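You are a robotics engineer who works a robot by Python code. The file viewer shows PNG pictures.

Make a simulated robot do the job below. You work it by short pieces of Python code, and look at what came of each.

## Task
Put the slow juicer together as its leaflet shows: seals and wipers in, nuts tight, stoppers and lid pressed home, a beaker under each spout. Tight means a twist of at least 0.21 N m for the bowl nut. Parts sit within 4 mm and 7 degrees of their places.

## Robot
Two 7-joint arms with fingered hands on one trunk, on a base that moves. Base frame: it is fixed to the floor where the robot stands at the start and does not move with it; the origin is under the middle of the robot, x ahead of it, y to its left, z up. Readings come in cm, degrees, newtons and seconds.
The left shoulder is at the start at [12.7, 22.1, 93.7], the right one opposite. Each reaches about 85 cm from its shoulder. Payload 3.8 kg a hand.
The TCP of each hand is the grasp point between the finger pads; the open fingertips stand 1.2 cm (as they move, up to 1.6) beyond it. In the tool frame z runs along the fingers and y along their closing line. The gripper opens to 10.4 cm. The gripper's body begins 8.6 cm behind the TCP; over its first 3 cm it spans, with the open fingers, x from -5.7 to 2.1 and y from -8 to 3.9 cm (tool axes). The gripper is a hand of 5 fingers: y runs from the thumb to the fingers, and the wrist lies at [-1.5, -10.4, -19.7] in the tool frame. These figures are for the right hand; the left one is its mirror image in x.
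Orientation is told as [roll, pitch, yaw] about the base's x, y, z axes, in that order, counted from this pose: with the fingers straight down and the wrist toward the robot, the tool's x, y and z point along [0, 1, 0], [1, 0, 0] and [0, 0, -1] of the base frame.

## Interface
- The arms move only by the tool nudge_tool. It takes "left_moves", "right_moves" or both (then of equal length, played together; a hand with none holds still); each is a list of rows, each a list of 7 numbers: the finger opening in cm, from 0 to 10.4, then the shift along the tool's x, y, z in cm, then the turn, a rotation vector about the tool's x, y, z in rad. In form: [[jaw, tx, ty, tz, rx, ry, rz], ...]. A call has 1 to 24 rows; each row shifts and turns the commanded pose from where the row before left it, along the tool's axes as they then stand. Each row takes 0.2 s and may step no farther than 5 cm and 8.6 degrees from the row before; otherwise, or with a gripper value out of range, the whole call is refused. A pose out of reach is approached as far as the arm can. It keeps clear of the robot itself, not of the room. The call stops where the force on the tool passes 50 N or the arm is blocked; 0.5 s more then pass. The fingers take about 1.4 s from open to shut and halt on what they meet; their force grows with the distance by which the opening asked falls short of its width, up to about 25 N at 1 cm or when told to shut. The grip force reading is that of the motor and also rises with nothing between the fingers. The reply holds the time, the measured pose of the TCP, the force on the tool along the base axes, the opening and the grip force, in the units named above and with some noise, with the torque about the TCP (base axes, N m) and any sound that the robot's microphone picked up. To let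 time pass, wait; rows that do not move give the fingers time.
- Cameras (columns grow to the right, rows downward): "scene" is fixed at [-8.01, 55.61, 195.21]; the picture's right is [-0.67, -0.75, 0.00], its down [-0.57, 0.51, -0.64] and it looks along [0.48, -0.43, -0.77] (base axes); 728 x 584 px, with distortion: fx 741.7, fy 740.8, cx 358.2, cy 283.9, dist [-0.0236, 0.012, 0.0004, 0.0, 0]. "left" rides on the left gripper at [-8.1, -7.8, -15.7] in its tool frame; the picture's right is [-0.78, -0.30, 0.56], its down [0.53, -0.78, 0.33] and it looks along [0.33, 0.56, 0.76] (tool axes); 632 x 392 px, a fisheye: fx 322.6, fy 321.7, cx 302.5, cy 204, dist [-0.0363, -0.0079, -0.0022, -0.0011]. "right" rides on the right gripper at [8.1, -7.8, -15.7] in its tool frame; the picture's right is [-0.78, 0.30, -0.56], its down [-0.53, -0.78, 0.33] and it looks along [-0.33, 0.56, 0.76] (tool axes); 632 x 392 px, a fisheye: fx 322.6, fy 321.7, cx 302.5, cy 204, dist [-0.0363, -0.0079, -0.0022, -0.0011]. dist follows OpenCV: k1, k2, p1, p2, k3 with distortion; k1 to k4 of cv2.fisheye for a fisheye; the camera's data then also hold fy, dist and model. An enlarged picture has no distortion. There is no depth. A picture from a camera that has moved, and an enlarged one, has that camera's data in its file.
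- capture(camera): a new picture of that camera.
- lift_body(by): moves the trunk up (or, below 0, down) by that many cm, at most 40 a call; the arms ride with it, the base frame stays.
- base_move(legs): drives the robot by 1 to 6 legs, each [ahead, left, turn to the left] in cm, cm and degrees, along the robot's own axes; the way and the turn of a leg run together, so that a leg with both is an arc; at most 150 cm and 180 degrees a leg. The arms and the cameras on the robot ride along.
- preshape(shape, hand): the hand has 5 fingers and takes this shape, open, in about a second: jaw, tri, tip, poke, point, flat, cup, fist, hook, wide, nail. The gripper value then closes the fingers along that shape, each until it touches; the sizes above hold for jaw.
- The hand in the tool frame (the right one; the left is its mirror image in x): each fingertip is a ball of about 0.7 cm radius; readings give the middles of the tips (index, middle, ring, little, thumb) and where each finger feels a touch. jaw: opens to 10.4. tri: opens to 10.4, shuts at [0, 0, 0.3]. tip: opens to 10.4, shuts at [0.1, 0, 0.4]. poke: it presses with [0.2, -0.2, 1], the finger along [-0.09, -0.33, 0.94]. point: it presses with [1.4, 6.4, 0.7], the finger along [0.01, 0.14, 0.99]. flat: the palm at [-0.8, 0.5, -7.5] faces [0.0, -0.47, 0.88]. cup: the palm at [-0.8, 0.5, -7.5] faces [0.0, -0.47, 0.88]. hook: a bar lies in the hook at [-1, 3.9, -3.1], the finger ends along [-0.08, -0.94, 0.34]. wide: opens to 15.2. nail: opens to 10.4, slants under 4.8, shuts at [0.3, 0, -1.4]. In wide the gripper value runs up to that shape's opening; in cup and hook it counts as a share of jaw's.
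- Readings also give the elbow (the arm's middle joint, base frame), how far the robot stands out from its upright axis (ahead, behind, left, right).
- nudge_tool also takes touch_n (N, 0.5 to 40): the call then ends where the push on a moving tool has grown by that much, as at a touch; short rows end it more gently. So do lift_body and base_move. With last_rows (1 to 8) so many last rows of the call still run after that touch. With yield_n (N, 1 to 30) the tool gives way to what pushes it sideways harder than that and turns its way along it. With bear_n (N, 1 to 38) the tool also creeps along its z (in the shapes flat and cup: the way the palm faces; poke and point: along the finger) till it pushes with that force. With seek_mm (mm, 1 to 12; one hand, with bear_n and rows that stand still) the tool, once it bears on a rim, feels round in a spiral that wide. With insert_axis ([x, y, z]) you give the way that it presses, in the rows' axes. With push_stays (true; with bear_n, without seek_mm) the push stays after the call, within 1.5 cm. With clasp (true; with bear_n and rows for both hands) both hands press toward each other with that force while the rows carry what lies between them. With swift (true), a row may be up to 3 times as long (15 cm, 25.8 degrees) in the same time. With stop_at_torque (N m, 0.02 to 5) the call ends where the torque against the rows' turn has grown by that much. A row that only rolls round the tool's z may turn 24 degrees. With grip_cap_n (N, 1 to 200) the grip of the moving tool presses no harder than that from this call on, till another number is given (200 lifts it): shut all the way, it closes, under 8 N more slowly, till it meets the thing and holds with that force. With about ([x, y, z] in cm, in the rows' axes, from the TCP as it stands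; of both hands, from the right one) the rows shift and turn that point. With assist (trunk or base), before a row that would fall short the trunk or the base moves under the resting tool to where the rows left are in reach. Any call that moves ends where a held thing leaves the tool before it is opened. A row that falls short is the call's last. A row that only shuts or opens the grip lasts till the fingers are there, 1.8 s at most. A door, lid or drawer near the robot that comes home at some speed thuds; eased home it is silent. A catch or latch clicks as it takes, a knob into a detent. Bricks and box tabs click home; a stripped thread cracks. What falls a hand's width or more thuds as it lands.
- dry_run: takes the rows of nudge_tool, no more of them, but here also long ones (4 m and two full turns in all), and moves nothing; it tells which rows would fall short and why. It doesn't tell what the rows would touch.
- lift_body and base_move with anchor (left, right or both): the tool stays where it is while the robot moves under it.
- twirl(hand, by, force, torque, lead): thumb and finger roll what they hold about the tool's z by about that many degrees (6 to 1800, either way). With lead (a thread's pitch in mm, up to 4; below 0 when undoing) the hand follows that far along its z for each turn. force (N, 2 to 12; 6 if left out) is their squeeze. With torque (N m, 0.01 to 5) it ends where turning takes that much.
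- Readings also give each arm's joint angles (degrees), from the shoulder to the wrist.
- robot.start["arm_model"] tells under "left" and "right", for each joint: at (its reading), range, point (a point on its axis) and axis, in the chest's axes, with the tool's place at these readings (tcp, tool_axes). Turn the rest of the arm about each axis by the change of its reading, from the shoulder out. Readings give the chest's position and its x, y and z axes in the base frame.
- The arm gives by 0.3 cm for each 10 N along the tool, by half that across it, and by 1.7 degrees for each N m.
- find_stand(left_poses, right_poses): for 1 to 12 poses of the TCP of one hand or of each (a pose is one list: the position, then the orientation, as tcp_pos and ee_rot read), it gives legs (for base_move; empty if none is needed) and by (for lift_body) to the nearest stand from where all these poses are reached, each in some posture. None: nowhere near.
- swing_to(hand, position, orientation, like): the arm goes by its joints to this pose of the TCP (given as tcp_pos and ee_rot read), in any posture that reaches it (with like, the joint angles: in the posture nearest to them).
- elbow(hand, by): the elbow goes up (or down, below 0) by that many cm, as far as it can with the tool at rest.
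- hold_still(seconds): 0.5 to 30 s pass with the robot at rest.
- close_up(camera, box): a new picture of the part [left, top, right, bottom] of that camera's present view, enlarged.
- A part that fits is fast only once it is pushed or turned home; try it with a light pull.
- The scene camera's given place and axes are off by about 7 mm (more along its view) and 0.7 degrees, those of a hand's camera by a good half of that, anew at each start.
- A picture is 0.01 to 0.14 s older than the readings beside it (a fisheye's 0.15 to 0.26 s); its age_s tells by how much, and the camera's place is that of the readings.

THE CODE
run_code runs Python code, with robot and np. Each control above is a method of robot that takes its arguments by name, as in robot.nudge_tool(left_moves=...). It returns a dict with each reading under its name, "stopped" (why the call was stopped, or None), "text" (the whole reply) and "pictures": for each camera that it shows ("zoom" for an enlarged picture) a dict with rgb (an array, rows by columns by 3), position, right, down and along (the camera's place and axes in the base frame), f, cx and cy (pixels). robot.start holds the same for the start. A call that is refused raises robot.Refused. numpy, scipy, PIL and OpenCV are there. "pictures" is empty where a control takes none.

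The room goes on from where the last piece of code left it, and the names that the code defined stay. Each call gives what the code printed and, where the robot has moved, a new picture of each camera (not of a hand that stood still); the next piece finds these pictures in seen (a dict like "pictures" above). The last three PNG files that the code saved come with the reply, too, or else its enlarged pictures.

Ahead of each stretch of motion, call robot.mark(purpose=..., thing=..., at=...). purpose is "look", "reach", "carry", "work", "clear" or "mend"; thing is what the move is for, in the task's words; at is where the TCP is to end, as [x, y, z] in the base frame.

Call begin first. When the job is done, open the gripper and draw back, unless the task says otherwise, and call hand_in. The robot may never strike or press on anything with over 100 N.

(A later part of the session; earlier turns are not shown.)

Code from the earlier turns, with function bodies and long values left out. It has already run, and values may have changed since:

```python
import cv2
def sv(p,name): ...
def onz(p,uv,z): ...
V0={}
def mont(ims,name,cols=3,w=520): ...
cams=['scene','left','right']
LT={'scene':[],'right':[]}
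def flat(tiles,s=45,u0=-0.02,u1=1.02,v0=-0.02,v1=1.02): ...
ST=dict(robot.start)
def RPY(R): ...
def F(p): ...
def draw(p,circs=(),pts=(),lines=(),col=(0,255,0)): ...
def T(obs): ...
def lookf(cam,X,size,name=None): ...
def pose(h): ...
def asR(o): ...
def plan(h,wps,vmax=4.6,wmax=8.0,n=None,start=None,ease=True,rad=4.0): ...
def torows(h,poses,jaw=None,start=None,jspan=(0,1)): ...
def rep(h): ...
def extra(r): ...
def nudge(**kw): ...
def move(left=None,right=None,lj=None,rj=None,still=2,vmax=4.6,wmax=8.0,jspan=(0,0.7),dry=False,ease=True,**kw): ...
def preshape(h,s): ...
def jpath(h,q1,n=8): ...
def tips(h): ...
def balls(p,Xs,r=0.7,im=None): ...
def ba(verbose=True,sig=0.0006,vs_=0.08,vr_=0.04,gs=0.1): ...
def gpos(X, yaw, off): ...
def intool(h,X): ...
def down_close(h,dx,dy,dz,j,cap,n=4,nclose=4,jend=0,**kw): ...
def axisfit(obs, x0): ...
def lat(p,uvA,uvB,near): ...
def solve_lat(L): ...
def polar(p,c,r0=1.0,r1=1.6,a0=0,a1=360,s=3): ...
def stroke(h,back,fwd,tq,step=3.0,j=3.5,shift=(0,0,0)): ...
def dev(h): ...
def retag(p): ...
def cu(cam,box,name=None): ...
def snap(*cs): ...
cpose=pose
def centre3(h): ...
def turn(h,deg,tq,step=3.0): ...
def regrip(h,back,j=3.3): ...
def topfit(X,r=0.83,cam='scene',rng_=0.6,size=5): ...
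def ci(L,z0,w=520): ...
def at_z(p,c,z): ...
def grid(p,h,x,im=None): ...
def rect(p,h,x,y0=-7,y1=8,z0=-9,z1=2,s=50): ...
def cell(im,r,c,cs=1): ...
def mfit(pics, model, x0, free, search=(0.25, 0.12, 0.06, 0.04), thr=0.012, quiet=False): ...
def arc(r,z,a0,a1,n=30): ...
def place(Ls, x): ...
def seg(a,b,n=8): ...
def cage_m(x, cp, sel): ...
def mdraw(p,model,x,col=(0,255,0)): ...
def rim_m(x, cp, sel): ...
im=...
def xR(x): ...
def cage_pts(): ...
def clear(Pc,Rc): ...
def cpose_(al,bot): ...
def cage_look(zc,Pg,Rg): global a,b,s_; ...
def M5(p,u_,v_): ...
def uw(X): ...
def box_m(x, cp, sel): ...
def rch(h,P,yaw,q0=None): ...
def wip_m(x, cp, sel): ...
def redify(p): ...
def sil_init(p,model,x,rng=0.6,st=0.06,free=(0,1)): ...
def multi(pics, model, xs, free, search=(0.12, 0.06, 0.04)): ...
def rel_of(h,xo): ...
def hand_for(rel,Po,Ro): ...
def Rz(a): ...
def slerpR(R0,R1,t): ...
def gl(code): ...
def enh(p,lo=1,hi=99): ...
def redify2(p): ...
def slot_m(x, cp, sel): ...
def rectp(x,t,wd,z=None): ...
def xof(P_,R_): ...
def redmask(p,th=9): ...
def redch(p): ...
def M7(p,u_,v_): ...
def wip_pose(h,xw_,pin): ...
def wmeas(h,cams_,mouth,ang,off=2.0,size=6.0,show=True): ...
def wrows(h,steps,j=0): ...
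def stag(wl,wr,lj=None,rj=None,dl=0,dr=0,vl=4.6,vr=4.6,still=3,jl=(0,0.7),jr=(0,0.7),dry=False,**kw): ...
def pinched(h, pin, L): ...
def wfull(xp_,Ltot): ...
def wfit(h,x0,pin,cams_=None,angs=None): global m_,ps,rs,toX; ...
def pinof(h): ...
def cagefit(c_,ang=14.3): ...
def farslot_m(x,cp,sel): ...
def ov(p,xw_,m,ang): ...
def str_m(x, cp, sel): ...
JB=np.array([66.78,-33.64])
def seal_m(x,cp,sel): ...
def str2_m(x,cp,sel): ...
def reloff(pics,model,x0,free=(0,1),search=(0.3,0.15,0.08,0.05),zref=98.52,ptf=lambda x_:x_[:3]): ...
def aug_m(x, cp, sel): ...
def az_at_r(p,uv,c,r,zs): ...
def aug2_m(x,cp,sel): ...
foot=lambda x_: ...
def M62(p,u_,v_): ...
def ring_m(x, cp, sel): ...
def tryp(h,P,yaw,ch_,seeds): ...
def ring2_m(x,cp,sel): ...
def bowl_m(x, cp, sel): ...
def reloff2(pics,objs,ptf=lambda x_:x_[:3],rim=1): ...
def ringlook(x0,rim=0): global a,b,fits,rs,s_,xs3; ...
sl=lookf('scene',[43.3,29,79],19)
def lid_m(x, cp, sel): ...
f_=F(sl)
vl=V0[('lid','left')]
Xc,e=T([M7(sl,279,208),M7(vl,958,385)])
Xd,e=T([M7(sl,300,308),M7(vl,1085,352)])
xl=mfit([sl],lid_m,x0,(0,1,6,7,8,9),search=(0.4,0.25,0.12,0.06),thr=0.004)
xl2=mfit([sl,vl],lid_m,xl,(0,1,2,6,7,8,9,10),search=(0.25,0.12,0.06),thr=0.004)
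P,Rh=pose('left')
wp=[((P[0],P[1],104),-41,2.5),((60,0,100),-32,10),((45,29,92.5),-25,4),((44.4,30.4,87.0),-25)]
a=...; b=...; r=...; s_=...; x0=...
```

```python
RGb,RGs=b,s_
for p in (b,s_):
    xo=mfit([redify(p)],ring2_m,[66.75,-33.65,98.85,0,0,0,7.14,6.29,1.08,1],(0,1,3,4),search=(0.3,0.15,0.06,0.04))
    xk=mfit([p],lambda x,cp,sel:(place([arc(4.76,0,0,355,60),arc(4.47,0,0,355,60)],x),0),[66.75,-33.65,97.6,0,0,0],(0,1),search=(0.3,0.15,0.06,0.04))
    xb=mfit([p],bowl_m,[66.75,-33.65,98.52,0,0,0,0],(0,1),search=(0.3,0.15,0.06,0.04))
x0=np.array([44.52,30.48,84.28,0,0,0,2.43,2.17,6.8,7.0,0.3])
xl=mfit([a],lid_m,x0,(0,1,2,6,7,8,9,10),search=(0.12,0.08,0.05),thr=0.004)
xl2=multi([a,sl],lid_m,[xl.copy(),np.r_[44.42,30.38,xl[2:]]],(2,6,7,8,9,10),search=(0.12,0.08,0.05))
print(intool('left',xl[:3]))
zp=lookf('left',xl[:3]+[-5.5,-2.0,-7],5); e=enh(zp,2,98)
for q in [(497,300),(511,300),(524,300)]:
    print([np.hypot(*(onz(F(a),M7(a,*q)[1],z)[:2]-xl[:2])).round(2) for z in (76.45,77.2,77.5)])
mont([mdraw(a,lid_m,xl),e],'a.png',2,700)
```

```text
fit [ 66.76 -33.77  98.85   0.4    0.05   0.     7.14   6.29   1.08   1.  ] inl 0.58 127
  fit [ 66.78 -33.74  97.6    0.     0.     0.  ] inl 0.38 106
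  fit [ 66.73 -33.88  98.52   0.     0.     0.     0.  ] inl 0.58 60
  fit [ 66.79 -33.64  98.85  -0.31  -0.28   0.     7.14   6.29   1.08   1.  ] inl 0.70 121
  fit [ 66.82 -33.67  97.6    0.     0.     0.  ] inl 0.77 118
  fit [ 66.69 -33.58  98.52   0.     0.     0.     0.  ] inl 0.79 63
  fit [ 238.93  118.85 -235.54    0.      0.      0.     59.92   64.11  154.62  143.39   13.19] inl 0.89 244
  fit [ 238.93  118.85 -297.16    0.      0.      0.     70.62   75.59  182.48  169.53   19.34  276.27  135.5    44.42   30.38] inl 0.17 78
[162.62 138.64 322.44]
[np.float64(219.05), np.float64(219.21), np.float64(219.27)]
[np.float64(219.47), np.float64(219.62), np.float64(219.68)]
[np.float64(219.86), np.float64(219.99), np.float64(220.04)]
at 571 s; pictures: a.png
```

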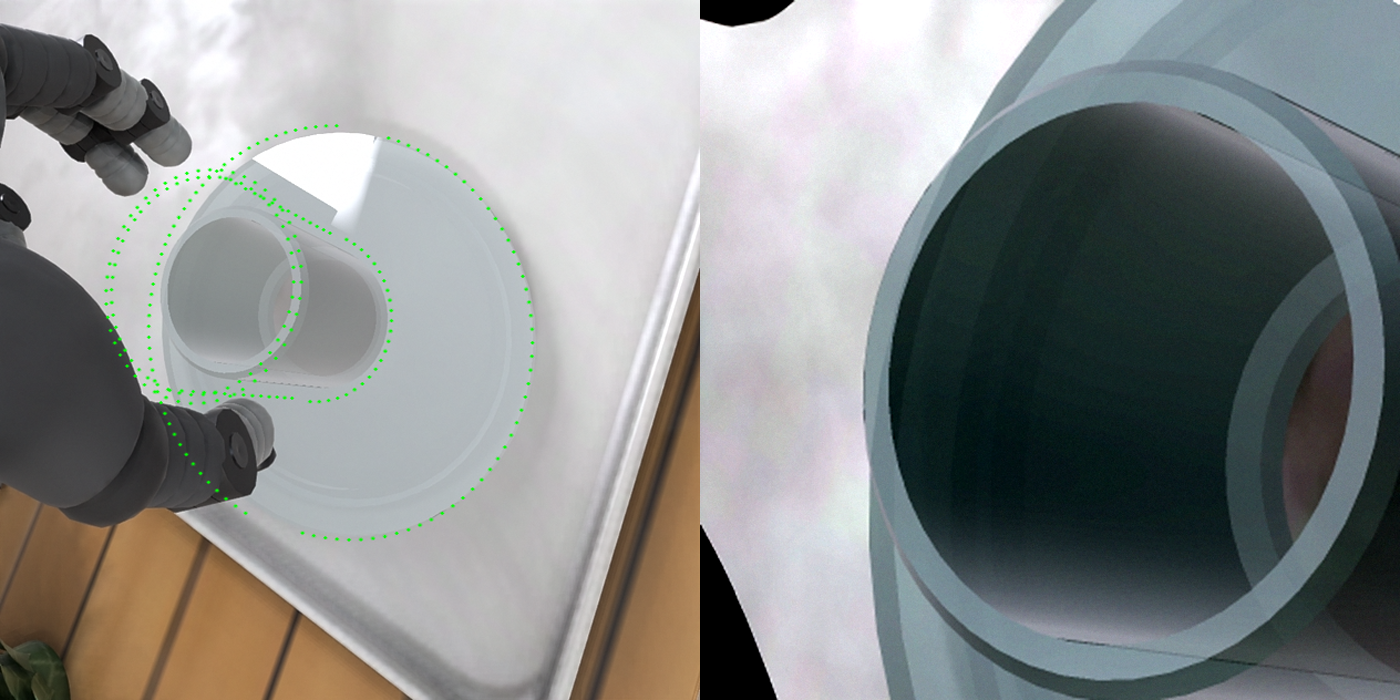

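```python
def ehp(p,lo=120,hi=230):
    q=dict(p); q['rgb']=np.clip((p['rgb'].astype(float)-lo)/(hi-lo)*255,0,255).astype(np.uint8); return q
ae=ehp(a)
xl=mfit([ae],lid_m,x0,(0,1),search=(0.2,0.12,0.08))
xl=mfit([ae],lid_m,xl,(0,1,6,7,8,9,10),search=(0.1,0.06,0.04))
print(intool('left',xl[:3]))
for q in [(497,300),(511,300),(524,300)]:
    print([np.hypot(*(onz(F(a),M7(a,*q)[1],z)[:2]-xl[:2])).round(2) for z in (76.45,77.2,77.5)])
zp=lookf('left',xl[:3]+[-5.5,-2.0,-7],6)
mont([mdraw(ae,lid_m,xl),enh(zp,2,98),mdraw(ehp(sl,100,200),lid_m,np.r_[44.42,30.38,xl[2:]]),draw(dict(zp,rgb=enh(zp,2,98)),circs=[[xl[0],xl[1],76.45,6.1],[xl[0],xl[1],77.25,6.1]])],'a.png',2,700)
```

```text
fit [44.58 30.53 84.28  0.    0.    0.    2.43  2.17  6.8   7.    0.3 ] inl 0.36 214
  fit [44.67 30.49 84.28  0.    0.    0.    2.53  2.13  6.87  7.09  0.23] inl 0.77 199
[0.2  0.21 2.62]
[np.float64(6.0), np.float64(6.13), np.float64(6.18)]
[np.float64(6.43), np.float64(6.55), np.float64(6.6)]
[np.float64(6.83), np.float64(6.93), np.float64(6.97)]
at 571 s; pictures: a.png
```

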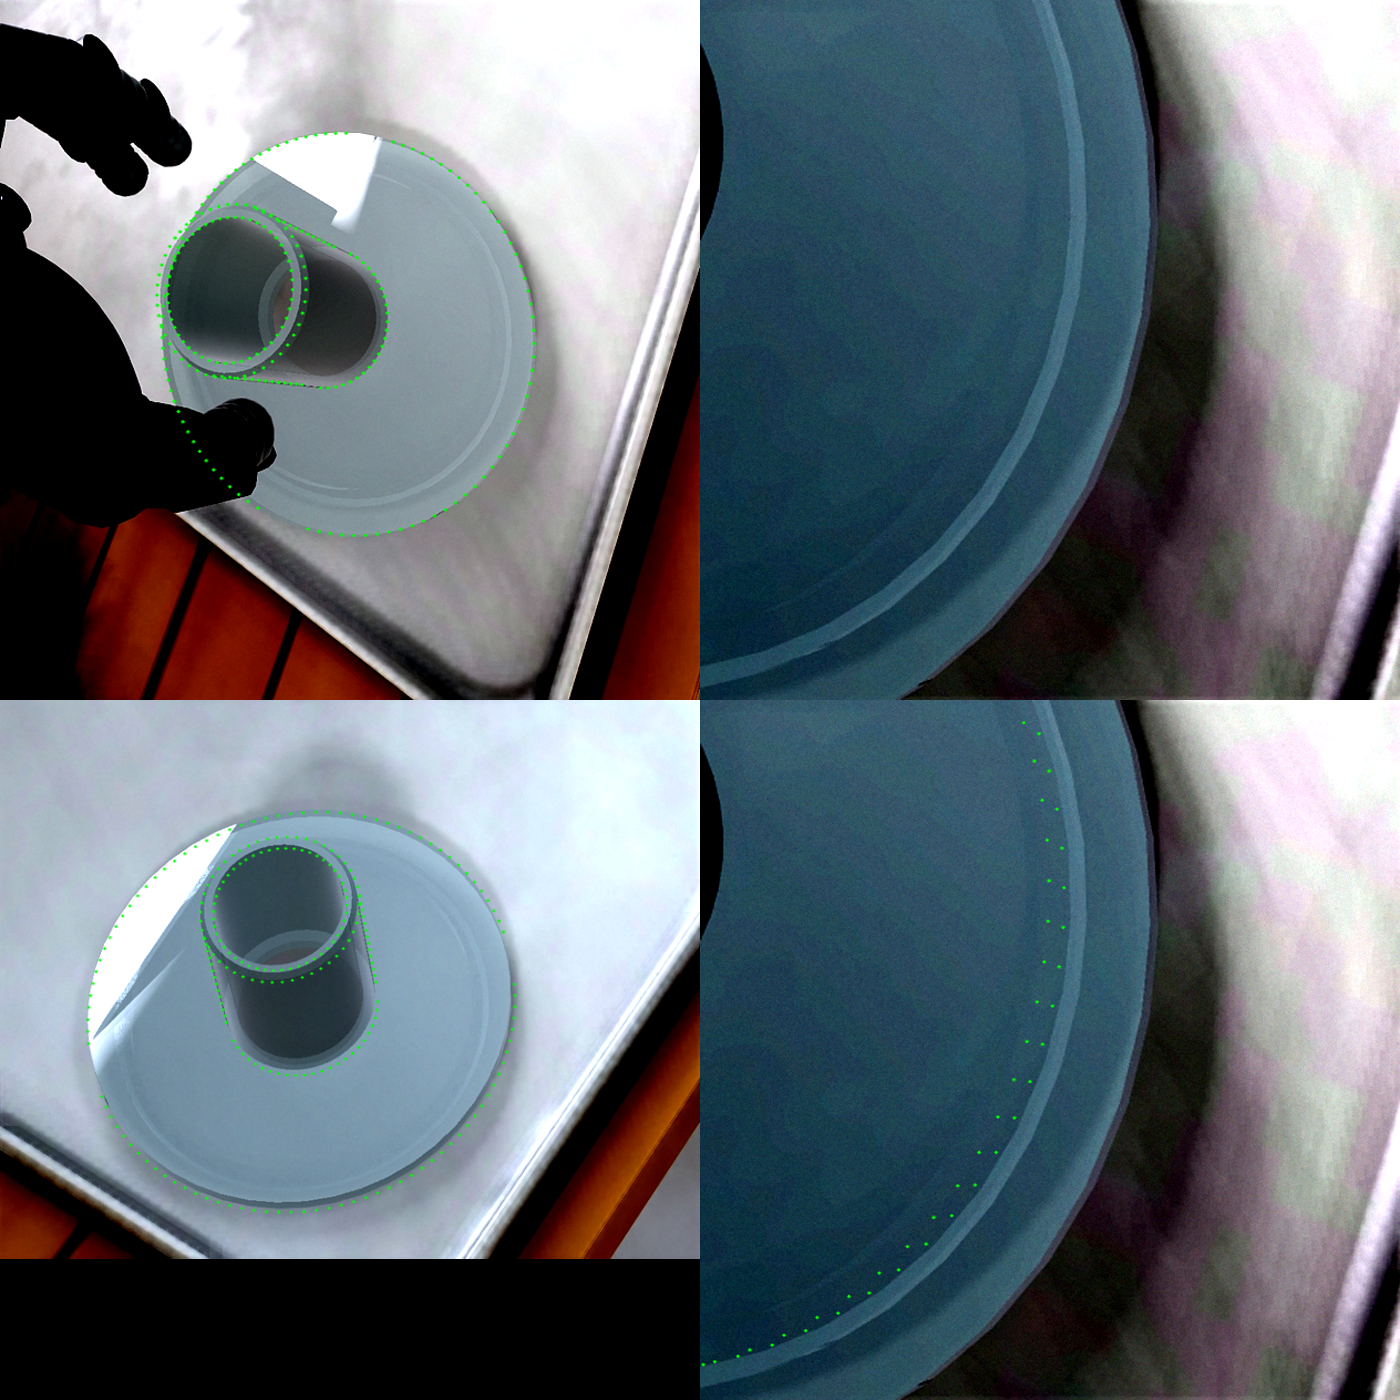

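```python
LID=np.array([44.58,30.48,84.45,0,0,0,2.5,2.12,6.82,7.02,0.25])
tg=gpos([44.58,30.48,83.2],-25,[0.06,0.05,0])
robot.mark(purpose='reach',thing='lid',at=list(map(float,tg)))
ps_=plan('left',[((tg[0],tg[1],85.5),-25,0.5),(tg,-25)],vmax=1.1)
rows=torows('left',ps_,6.2)+[[6.2,0,0,0,0,0,0]]+[[2.5,0,0,0,0,0,0]]*5
r=nudge(left_moves=rows,grip_cap_n=20); print(ST['left_fingertips'])
snap('left')
a=lookf('left',[44.4,30.4,80],19)
xl=mfit([ehp(a)],lid_m,LID,(0,1,2),search=(0.25,0.12,0.08,0.05)); print(intool('left',xl[:3]))
sv(mdraw(a,lid_m,xl),'a.png')
```

```text
t 574.0 stopped: None
   | left_mean force: [-0.05, -0.21, 0.09]
   | left_touch: [[-0.83, 2.38, 0.45], [0.69, 2.39, 0.44], -, -, [0.04, -2.33, 0.27]]
   | right_mean force: [-0.04, -0.05, -0.15]
   | left joints allow a turn about the tool's z of: [170.0, -10.0]
left P [44.68 30.44 83.25] rpy [0.0, 0.1, -25.2] F [-0.2, 0.3, -0.6] T [0.0, 0.02, 0.01] open 3.98 grip 19.6 {'left_touch': [[-0.83, 2.38, 0.45], [0.69, 2.39, 0.44], None, None, [0.04, -2.33, 0.27]]} q [ 73 123 -92 123 119 -31 -47]
[[-0.87, 2.77, 0.34], [1.03, 2.82, 0.36], [2.65, -0.63, -6.45], [3.68, -0.65, -6.91], [-0.05, -2.77, 0.31]]
  fit [44.83 30.35 84.5   0.    0.    0.    2.5   2.12  6.82  7.02  0.25] inl 0.64 185
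[-0.01  0.17 -1.26]
at 574 s; pictures: scene, left, a.png
```

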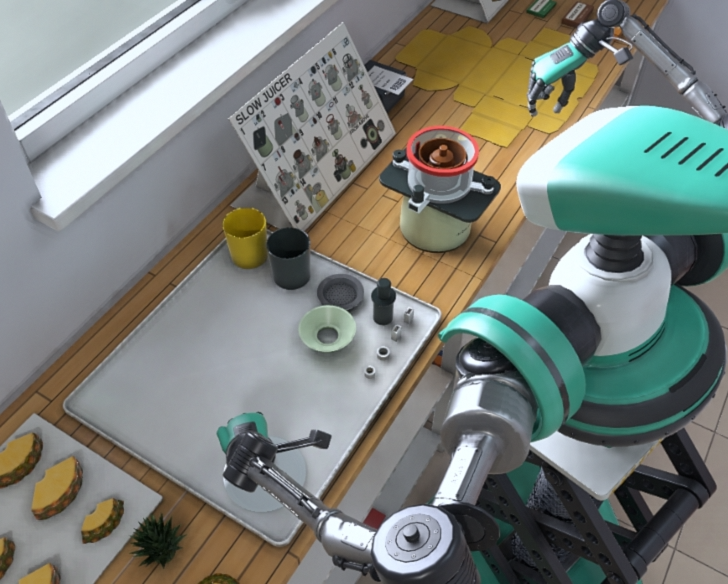

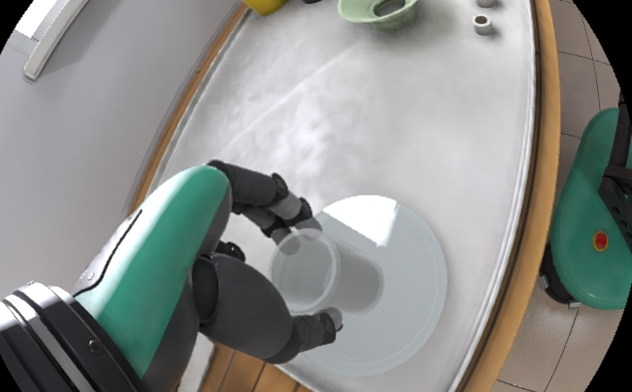

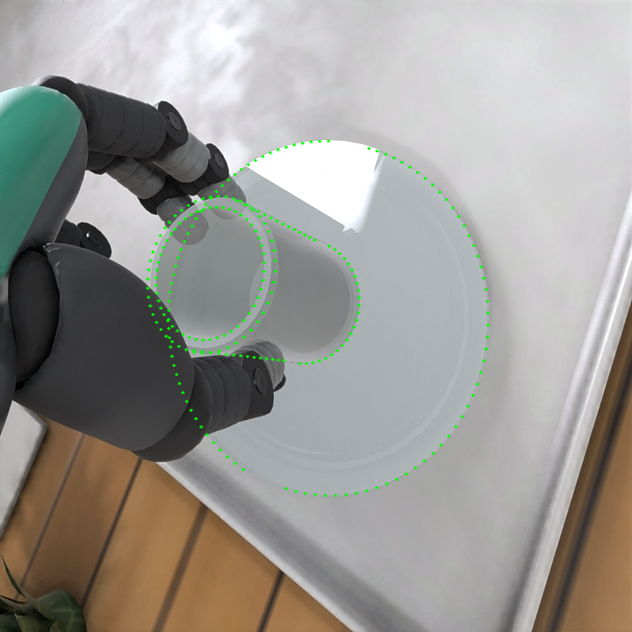

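```python
import inspect
print(xl, LID)
rep('left'); rep('right')
```

```text
[44.83 30.35 84.5   0.    0.    0.    2.5   2.12  6.82  7.02  0.25] [44.58 30.48 84.45  0.    0.    0.    2.5   2.12  6.82  7.02  0.25]
left P [44.68 30.44 83.25] rpy [0.0, 0.1, -25.2] F [-0.2, 0.3, -0.6] T [0.0, 0.02, 0.01] open 3.98 grip 19.6 {'left_touch': [[-0.83, 2.38, 0.45], [0.69, 2.39, 0.44], None, None, [0.04, -2.33, 0.27]]} q [ 73 123 -92 123 119 -31 -47]
right P [ 60.02 -56.99 100.09] rpy [-0.1, 0.1, 59.7] F [-0.1, 0.0, 0.6] T [-0.05, -0.02, 0.0] open 3.49 grip 0.1 {} q [ 42  77 -11  91 109 -89 -51]
at 574 s; pictures: none, as the robot has not moved
```

```python
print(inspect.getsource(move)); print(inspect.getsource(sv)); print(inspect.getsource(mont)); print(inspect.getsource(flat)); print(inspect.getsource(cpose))
ps=snap()
sv(mont([p['rgb'] for p in ps]),'a.png')
im=flat(LT['right'],s=60)
print(type(im), getattr(im,'shape',None))
```

```text
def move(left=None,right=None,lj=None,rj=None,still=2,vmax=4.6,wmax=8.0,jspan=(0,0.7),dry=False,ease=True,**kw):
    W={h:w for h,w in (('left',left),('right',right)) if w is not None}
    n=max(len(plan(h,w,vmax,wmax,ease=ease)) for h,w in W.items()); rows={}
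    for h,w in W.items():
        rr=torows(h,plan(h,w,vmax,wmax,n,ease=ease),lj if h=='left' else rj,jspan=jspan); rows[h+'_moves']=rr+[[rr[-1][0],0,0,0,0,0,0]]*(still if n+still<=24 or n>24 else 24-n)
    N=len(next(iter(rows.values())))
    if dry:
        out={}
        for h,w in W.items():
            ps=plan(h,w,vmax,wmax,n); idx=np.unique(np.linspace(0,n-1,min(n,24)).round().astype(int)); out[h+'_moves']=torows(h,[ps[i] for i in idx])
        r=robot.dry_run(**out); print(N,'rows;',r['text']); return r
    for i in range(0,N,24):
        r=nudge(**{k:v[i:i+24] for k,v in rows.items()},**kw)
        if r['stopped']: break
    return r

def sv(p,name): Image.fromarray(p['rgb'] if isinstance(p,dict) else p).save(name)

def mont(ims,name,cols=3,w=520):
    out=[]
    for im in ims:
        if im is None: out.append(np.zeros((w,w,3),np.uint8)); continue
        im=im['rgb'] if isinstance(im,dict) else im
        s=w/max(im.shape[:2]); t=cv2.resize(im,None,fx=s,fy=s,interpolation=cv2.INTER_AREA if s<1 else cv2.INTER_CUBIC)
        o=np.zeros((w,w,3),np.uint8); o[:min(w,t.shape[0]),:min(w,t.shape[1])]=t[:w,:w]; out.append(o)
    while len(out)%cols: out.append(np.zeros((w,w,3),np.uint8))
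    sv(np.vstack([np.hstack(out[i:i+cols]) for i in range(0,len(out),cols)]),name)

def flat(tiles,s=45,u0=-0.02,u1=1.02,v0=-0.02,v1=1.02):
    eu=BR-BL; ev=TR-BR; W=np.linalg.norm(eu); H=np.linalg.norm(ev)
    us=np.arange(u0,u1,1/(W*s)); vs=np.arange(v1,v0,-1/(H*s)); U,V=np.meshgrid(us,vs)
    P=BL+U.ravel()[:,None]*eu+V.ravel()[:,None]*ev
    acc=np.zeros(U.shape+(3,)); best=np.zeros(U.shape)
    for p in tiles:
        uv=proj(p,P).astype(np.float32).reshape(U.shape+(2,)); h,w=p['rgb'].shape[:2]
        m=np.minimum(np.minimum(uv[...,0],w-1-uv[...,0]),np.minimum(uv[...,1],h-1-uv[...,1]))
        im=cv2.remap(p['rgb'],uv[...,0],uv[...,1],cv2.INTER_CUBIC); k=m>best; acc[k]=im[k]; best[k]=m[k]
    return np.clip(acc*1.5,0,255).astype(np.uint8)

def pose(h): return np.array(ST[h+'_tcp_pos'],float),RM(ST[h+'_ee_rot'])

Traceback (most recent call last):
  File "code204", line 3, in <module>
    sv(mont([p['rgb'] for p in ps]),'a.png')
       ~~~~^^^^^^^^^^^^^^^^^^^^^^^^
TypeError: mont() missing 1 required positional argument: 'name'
at 574 s; pictures: none, as the robot has not moved
```

```python
mont([p['rgb'] for p in ps],'a.png',cols=3,w=632)
im=flat(LT['right'],s=60)
sv(im,'leaf.png'); print(im.shape)
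```

```text
(1904, 2656, 3)
at 574 s; pictures: a.png
```

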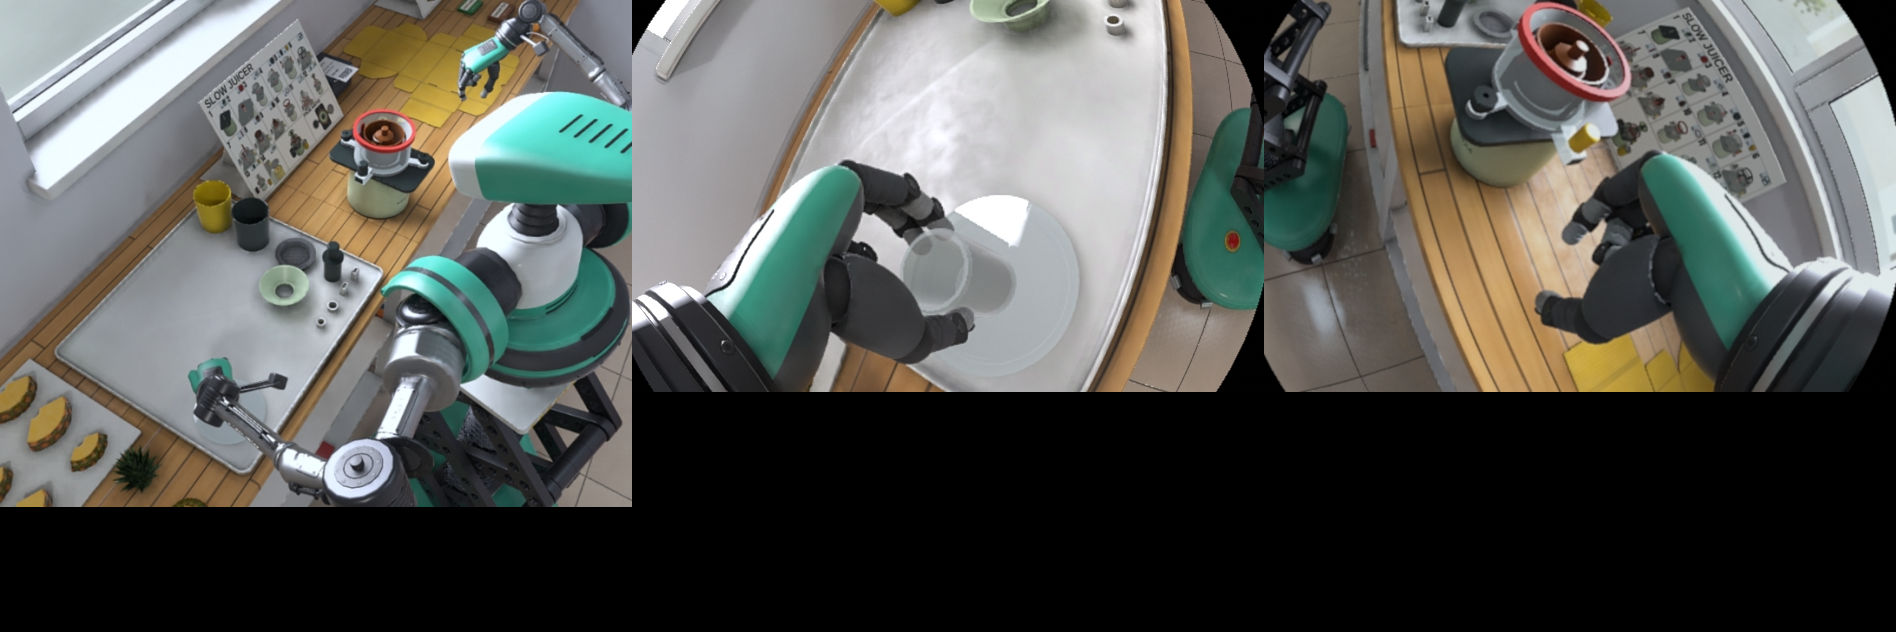

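```python
sv(cv2.resize(im[850:,:],None,fx=0.7,fy=0.7,interpolation=cv2.INTER_AREA),'leaf2.png')
REL=rel_of('left',xl)
print(REL)
for yaw in (-25.2,-35,-45):
    Ro=Rz(yaw+25.2)
    Ph,Rh=hand_for(REL,[66.78,-33.66,108.6],Ro)
    print(yaw,Ph,RPY(Rh))
    move(left=[([44.9,30.2,92],-25.2,4),([58,-8,109],(yaw-25.2)/2,10),([Ph[0],Ph[1],110.5],yaw,2.5),(Ph,yaw)],dry=True)
```

```text
(array([-0.15,  0.09, -1.25]), array([[ 0.43,  0.9 , -0.  ],
       [ 0.9 , -0.43,  0.  ],
       [ 0.  , -0.  , -1.  ]]))
-25.2 [ 66.63 -33.57 107.35] [ -0.    0.1 -25.2]
21 rows; every row is in reach
left fingertips at the last pose, as now bent (base frame): [[69.0, -35.4, 107.1], [69.8, -33.7, 107.1], [67.3, -30.9, 113.9], [67.8, -29.9, 114.4], [64.2, -32.2, 107.1]]
-35 [ 66.65 -33.55 107.35] [  0.    0.1 -35. ]
21 rows; every row is in reach
left fingertips at the last pose, as now bent (base frame): [[68.6, -35.8, 107.1], [69.7, -34.3, 107.1], [67.8, -31.1, 113.9], [68.4, -30.2, 114.4], [64.5, -31.8, 107.1]]
-45 [ 66.67 -33.53 107.35] [  0.    0.1 -45. ]
21 rows; every row is in reach
left fingertips at the last pose, as now bent (base frame): [[68.2, -36.1, 107.1], [69.5, -34.7, 107.1], [68.2, -31.2, 113.9], [68.9, -30.5, 114.4], [64.8, -31.4, 107.2]]
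at 574 s; pictures: scene, leaf2.png
```

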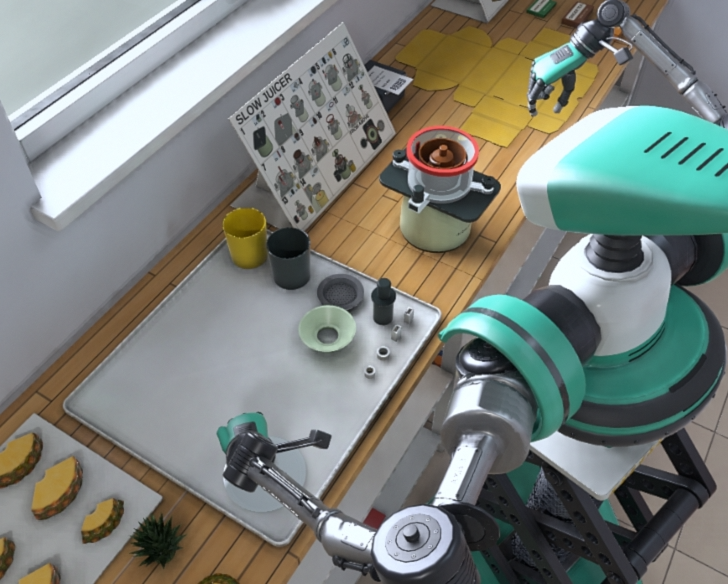

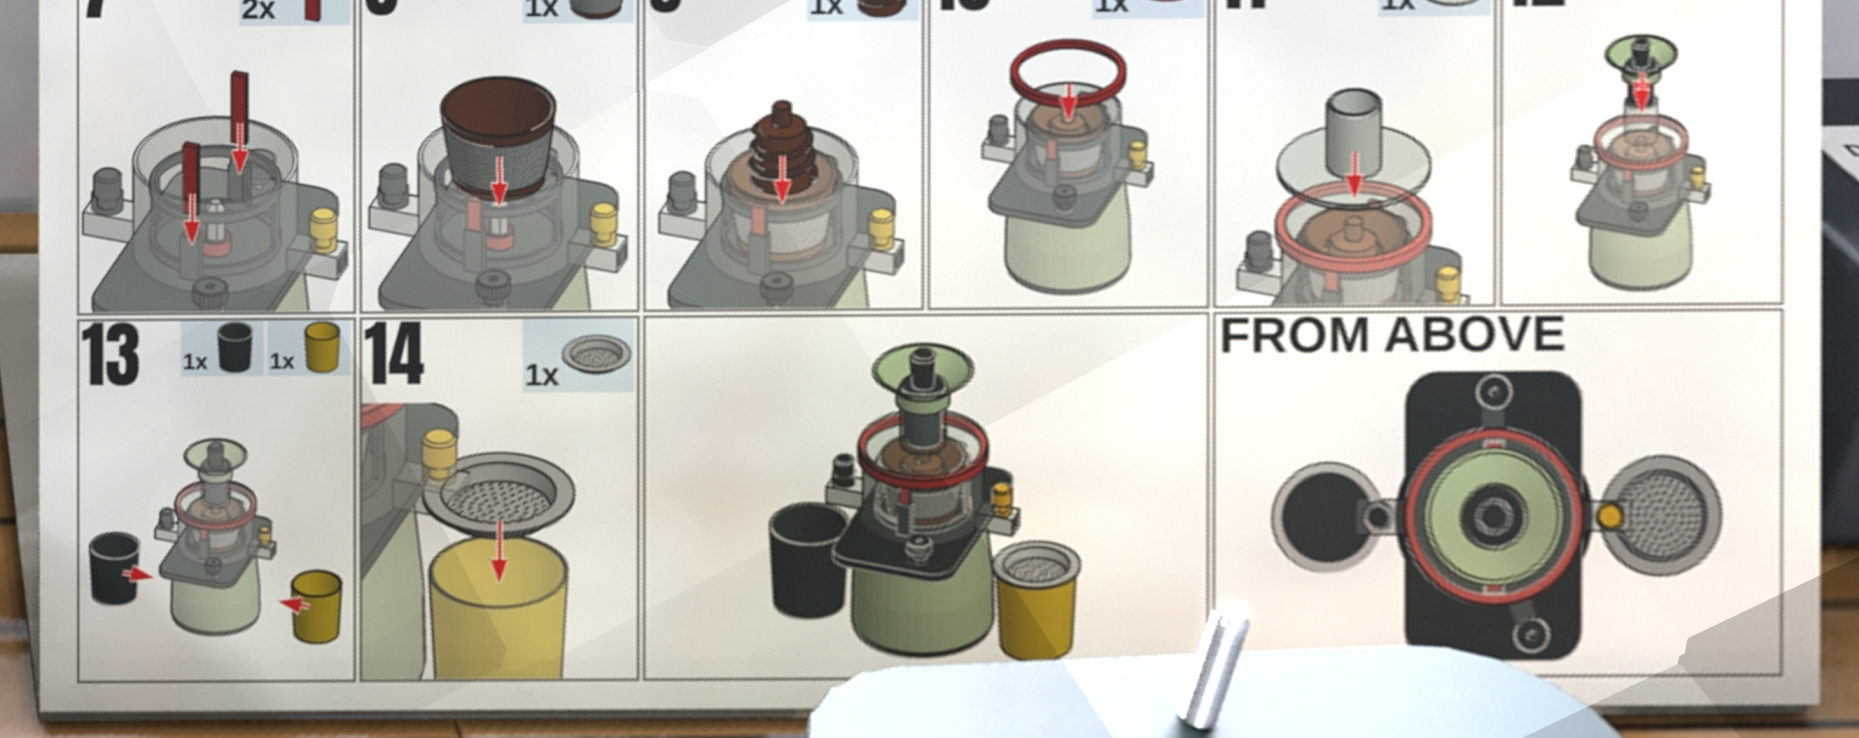

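```python
yaw=-30
Ph,Rh=hand_for(REL,[66.78,-33.66,108.2],Rz(yaw+25.2))
robot.mark(purpose='carry',thing='lid',at=[66.65,-33.56,104.7])
r=move(left=[([44.75,30.35,91],-25.2,4),([58,-8,109],-28,10),([Ph[0],Ph[1],110.0],yaw,2.5),(Ph,yaw)],still=4)
print(r['stopped'])
ps=snap()
X=[66.78,-33.66,101]
Z={c:lookf(c,X,22) for c in cams}
mont([Z[c] for c in cams],'a.png',cols=3,w=640)
```

```text
t 579.1 stopped: None
   | left_mean force: [0.17, -0.12, -1.16]
   | left_touch: [[-0.77, 2.38, 0.43], [0.77, 2.4, 0.39], -, -, [0.08, -2.44, 0.21]]
   | right_mean force: [-0.47, -0.08, -0.05]
   | left joints allow a turn about the tool's z of: [70.0, -50.0]
left P [ 66.81 -33.47 107.01] rpy [0.0, -0.1, -29.7] F [-0.1, 0.0, -2.7] T [0.0, 0.03, 0.0] open 3.88 grip 20.5 {'left_touch': [[-0.77, 2.38, 0.43], [0.77, 2.4, 0.39], None, None, [0.08, -2.44, 0.21]]} q [108  -3 -75  71  67 -80  44]
None
at 579 s; pictures: scene, left, a.png
```

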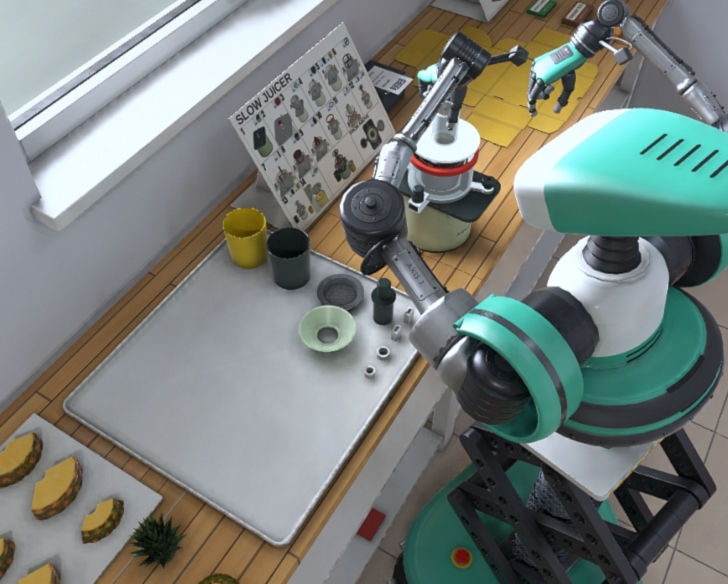

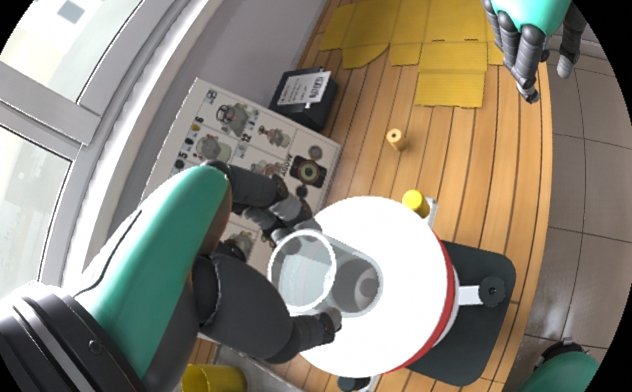

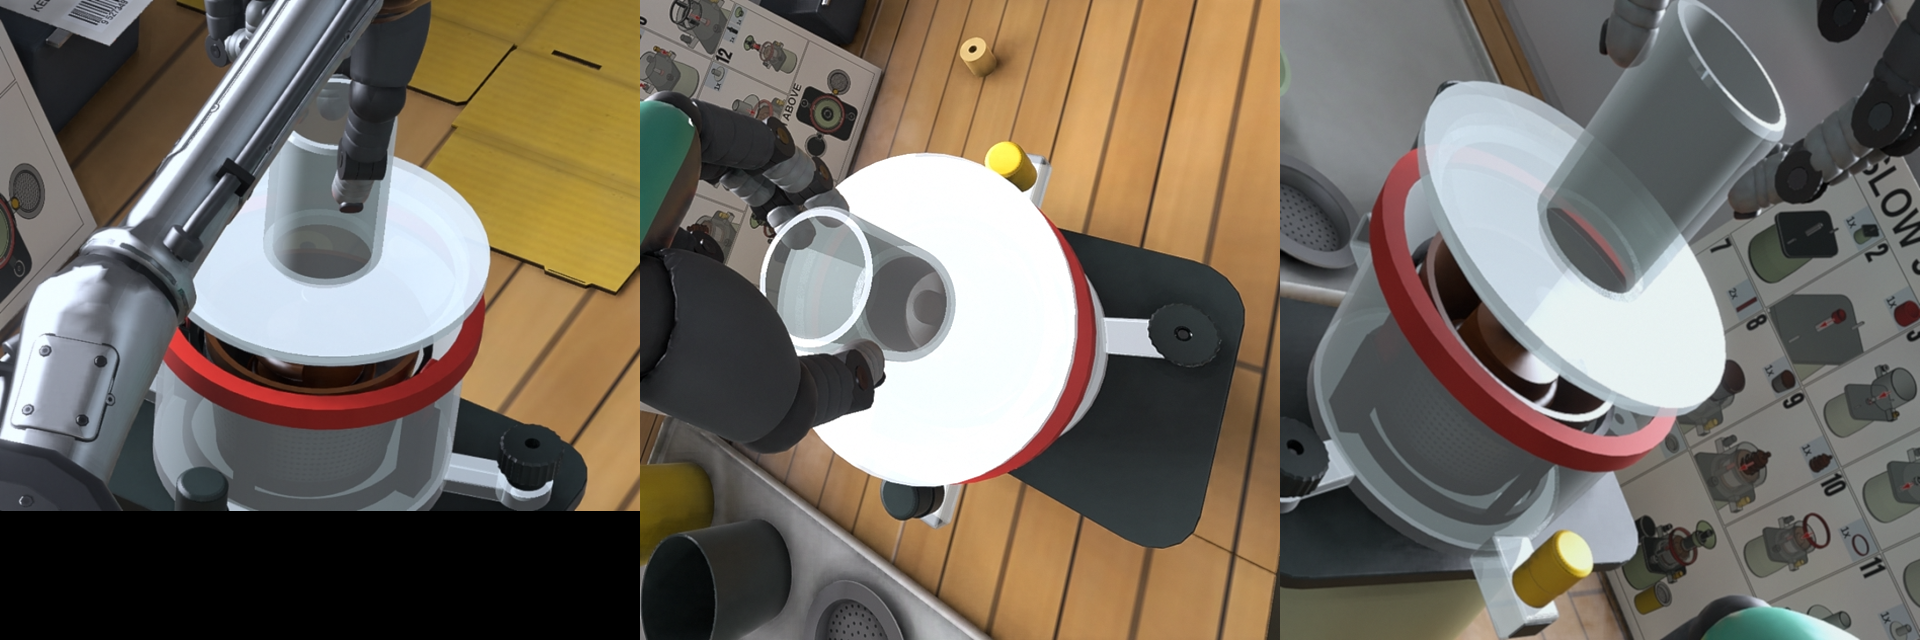

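```python
def lid_from_hand():
    P_,R_=pose('left'); Ro=R_@REL[1].T; return np.r_[xof(P_-Ro@REL[0],Ro)[:5],0,LID[6:]]
def ringn_m(x,cp,sel):
    if sel is None: sel=np.degrees(np.arctan2(cp[1]-x[1],cp[0]-x[0]))
    a_=sel; L=[arc(x[6],0,a_-70,a_+70,40),arc(x[6],-x[8],a_-70,a_+70,40)]
    return place(L,x),sel
x0=lid_from_hand(); print(x0)
pics=[Z[c] for c in cams]
xs=[mfit([p],lid_m,x0,(0,1),search=(0.5,0.25,0.12,0.06)) for p in pics]
xs2=[mfit([p],lid_m,x_,(0,1,3,4),search=(0.25,0.12,0.06,0.04)) for p,x_ in zip(pics,xs)]
xr0=np.array([66.78,-33.68,98.85,0,0,0,7.14,6.29,1.08,1])
xr=[mfit([redify(p)],ringn_m,xr0,(0,1),search=(0.4,0.2,0.1,0.05)) for p in pics]
ims=[]
for p,a_,b_ in zip(pics,xs2,xr):
    q=dict(p); q['rgb']=mdraw(p,lid_m,a_); ims.append(mdraw(q,ringn_m,b_,(0,0,255)))
mont(ims,'a.png',cols=3,w=640)
```

```text
[ 66.95 -33.56 108.27  -0.1   -0.17   0.     2.5    2.12   6.82   7.02   0.25]
  fit [ 66.88 -33.8  108.27  -0.1   -0.17   0.     2.5    2.12   6.82   7.02   0.25] inl 0.68 176
  fit [ 66.86 -33.54 108.27  -0.1   -0.17   0.     2.5    2.12   6.82   7.02   0.25] inl 0.57 209
  fit [ 66.89 -33.52 108.27  -0.1   -0.17   0.     2.5    2.12   6.82   7.02   0.25] inl 0.62 191
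  fit [ 66.76 -33.62 108.27  -0.87  -0.48   0.     2.5    2.12   6.82   7.02   0.25] inl 0.49 209
  fit [ 66.91 -33.54 108.27  -0.13   0.19   0.     2.5    2.12   6.82   7.02   0.25] inl 0.56 199
  fit [ 66.99 -33.44 108.27  -0.24   0.28   0.     2.5    2.12   6.82   7.02   0.25] inl 0.63 203
  fit [ 66.79 -33.64  98.85   0.     0.     0.     7.14   6.29   1.08   1.  ] inl 0.99 76
  fit [ 66.83 -33.46  98.85   0.     0.     0.     7.14   6.29   1.08   1.  ] inl 0.76 67
  fit [ 66.72 -33.69  98.85   0.     0.     0.     7.14   6.29   1.08   1.  ] inl 0.89 80
at 579 s; pictures: a.png
```

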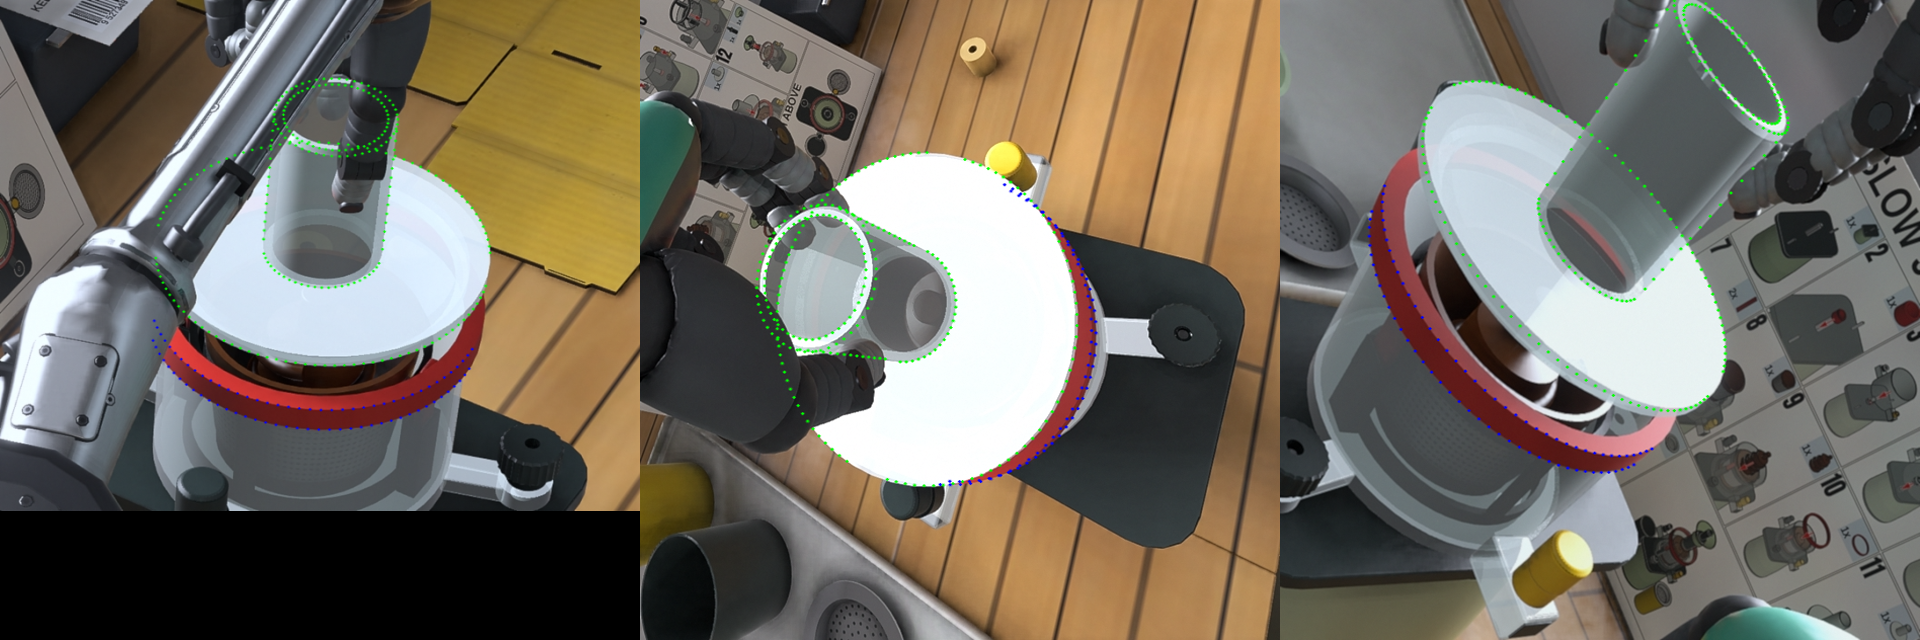

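```python
r=nudge(left_moves=wrows('left',[[-0.03,0.07,-0.6],[0,0,-0.5],[0,0,-0.35],[0,0,-0.25],[0,0,-0.25],[0,0,-0.2],[0,0,-0.2],[0,0,-0.15]],2.5)+[[2.5,0,0,0,0,0,0]]*3,touch_n=6)
print(r['text'][:900])
ps=snap()
X=[66.78,-33.66,100.5]
Z={c:lookf(c,X,20) for c in cams}
mont([Z[c] for c in cams],'a.png',cols=3,w=640)
```

```text
t 581.5 stopped: None
   | left_mean force: [0.52, -0.98, 3.98]
   | left_touch: [[-0.97, 2.3, 0.36], [0.69, 2.46, 0.75], -, -, [-0.04, -2.41, 0.31]]
   | right_mean force: [0.18, -0.19, 0.31]
   | left joints allow a turn about the tool's z of: [80.0, -50.0]
left P [ 66.88 -33.49 104.81] rpy [-0.1, -0.3, -29.5] F [0.1, -0.2, 4.8] T [0.0, -0.02, 0.05] open 3.72 grip 20.0 {'left_touch': [[-0.97, 2.3, 0.36], [0.69, 2.46, 0.75], None, None, [-0.04, -2.41, 0.31]]} q [108  -1 -79  73  68 -77  47]
t: 581.5
left_tcp_pos: [66.88, -33.49, 104.81]
left_ee_rot: [-0.1, -0.3, -29.5]
left_wrist_force: [0.1, -0.2, 4.8]
left_mean force: [0.52, -0.98, 3.98]
left_ft_torque: [0.0, -0.02, 0.05]
left_opening: 3.72
left_finger_force: 20.0
left_shape: tri
left_fingertips: [[-0.9, 2.62, 0.47], [0.95, 2.56, 0.34], [2.51, -0.44, -6.55], [3.65, -0.62, -7.15], [-0.06, -2.71, 0.32]]
left_touch: [[-0.97, 2.3, 0.36], [0.69, 2.46, 0.75], -, -, [-0.04, -2.41, 0.31]]
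left_joint angles: [107.6, -1.4, -78.7, 73.4, 67.9, -76.7, 46.7]
left_elbow: [47.45, 3.37, 117.01]
right_tcp_pos: [59.96, -56.98, 100.21]
right_ee_rot: [-0.1, 0.1, 59.7]
right_wrist_force: [0.4, -0.4, -0.3]
right_mean force: [0.18, -0.19, 0.31]
right_ft_torque: [0.02, 0.03, 0.01]
right_opening: 3.49
right_finger_force: 0.1
right_shape: tip
right_fingertips: [[-0.02, 2.4, 0.36], [-0.83, -0.43, -4.65], [-2.52, -0.57, -5.6], [-3.55, -0.82, -6.17],
at 582 s; pictures: scene, left, a.png
```

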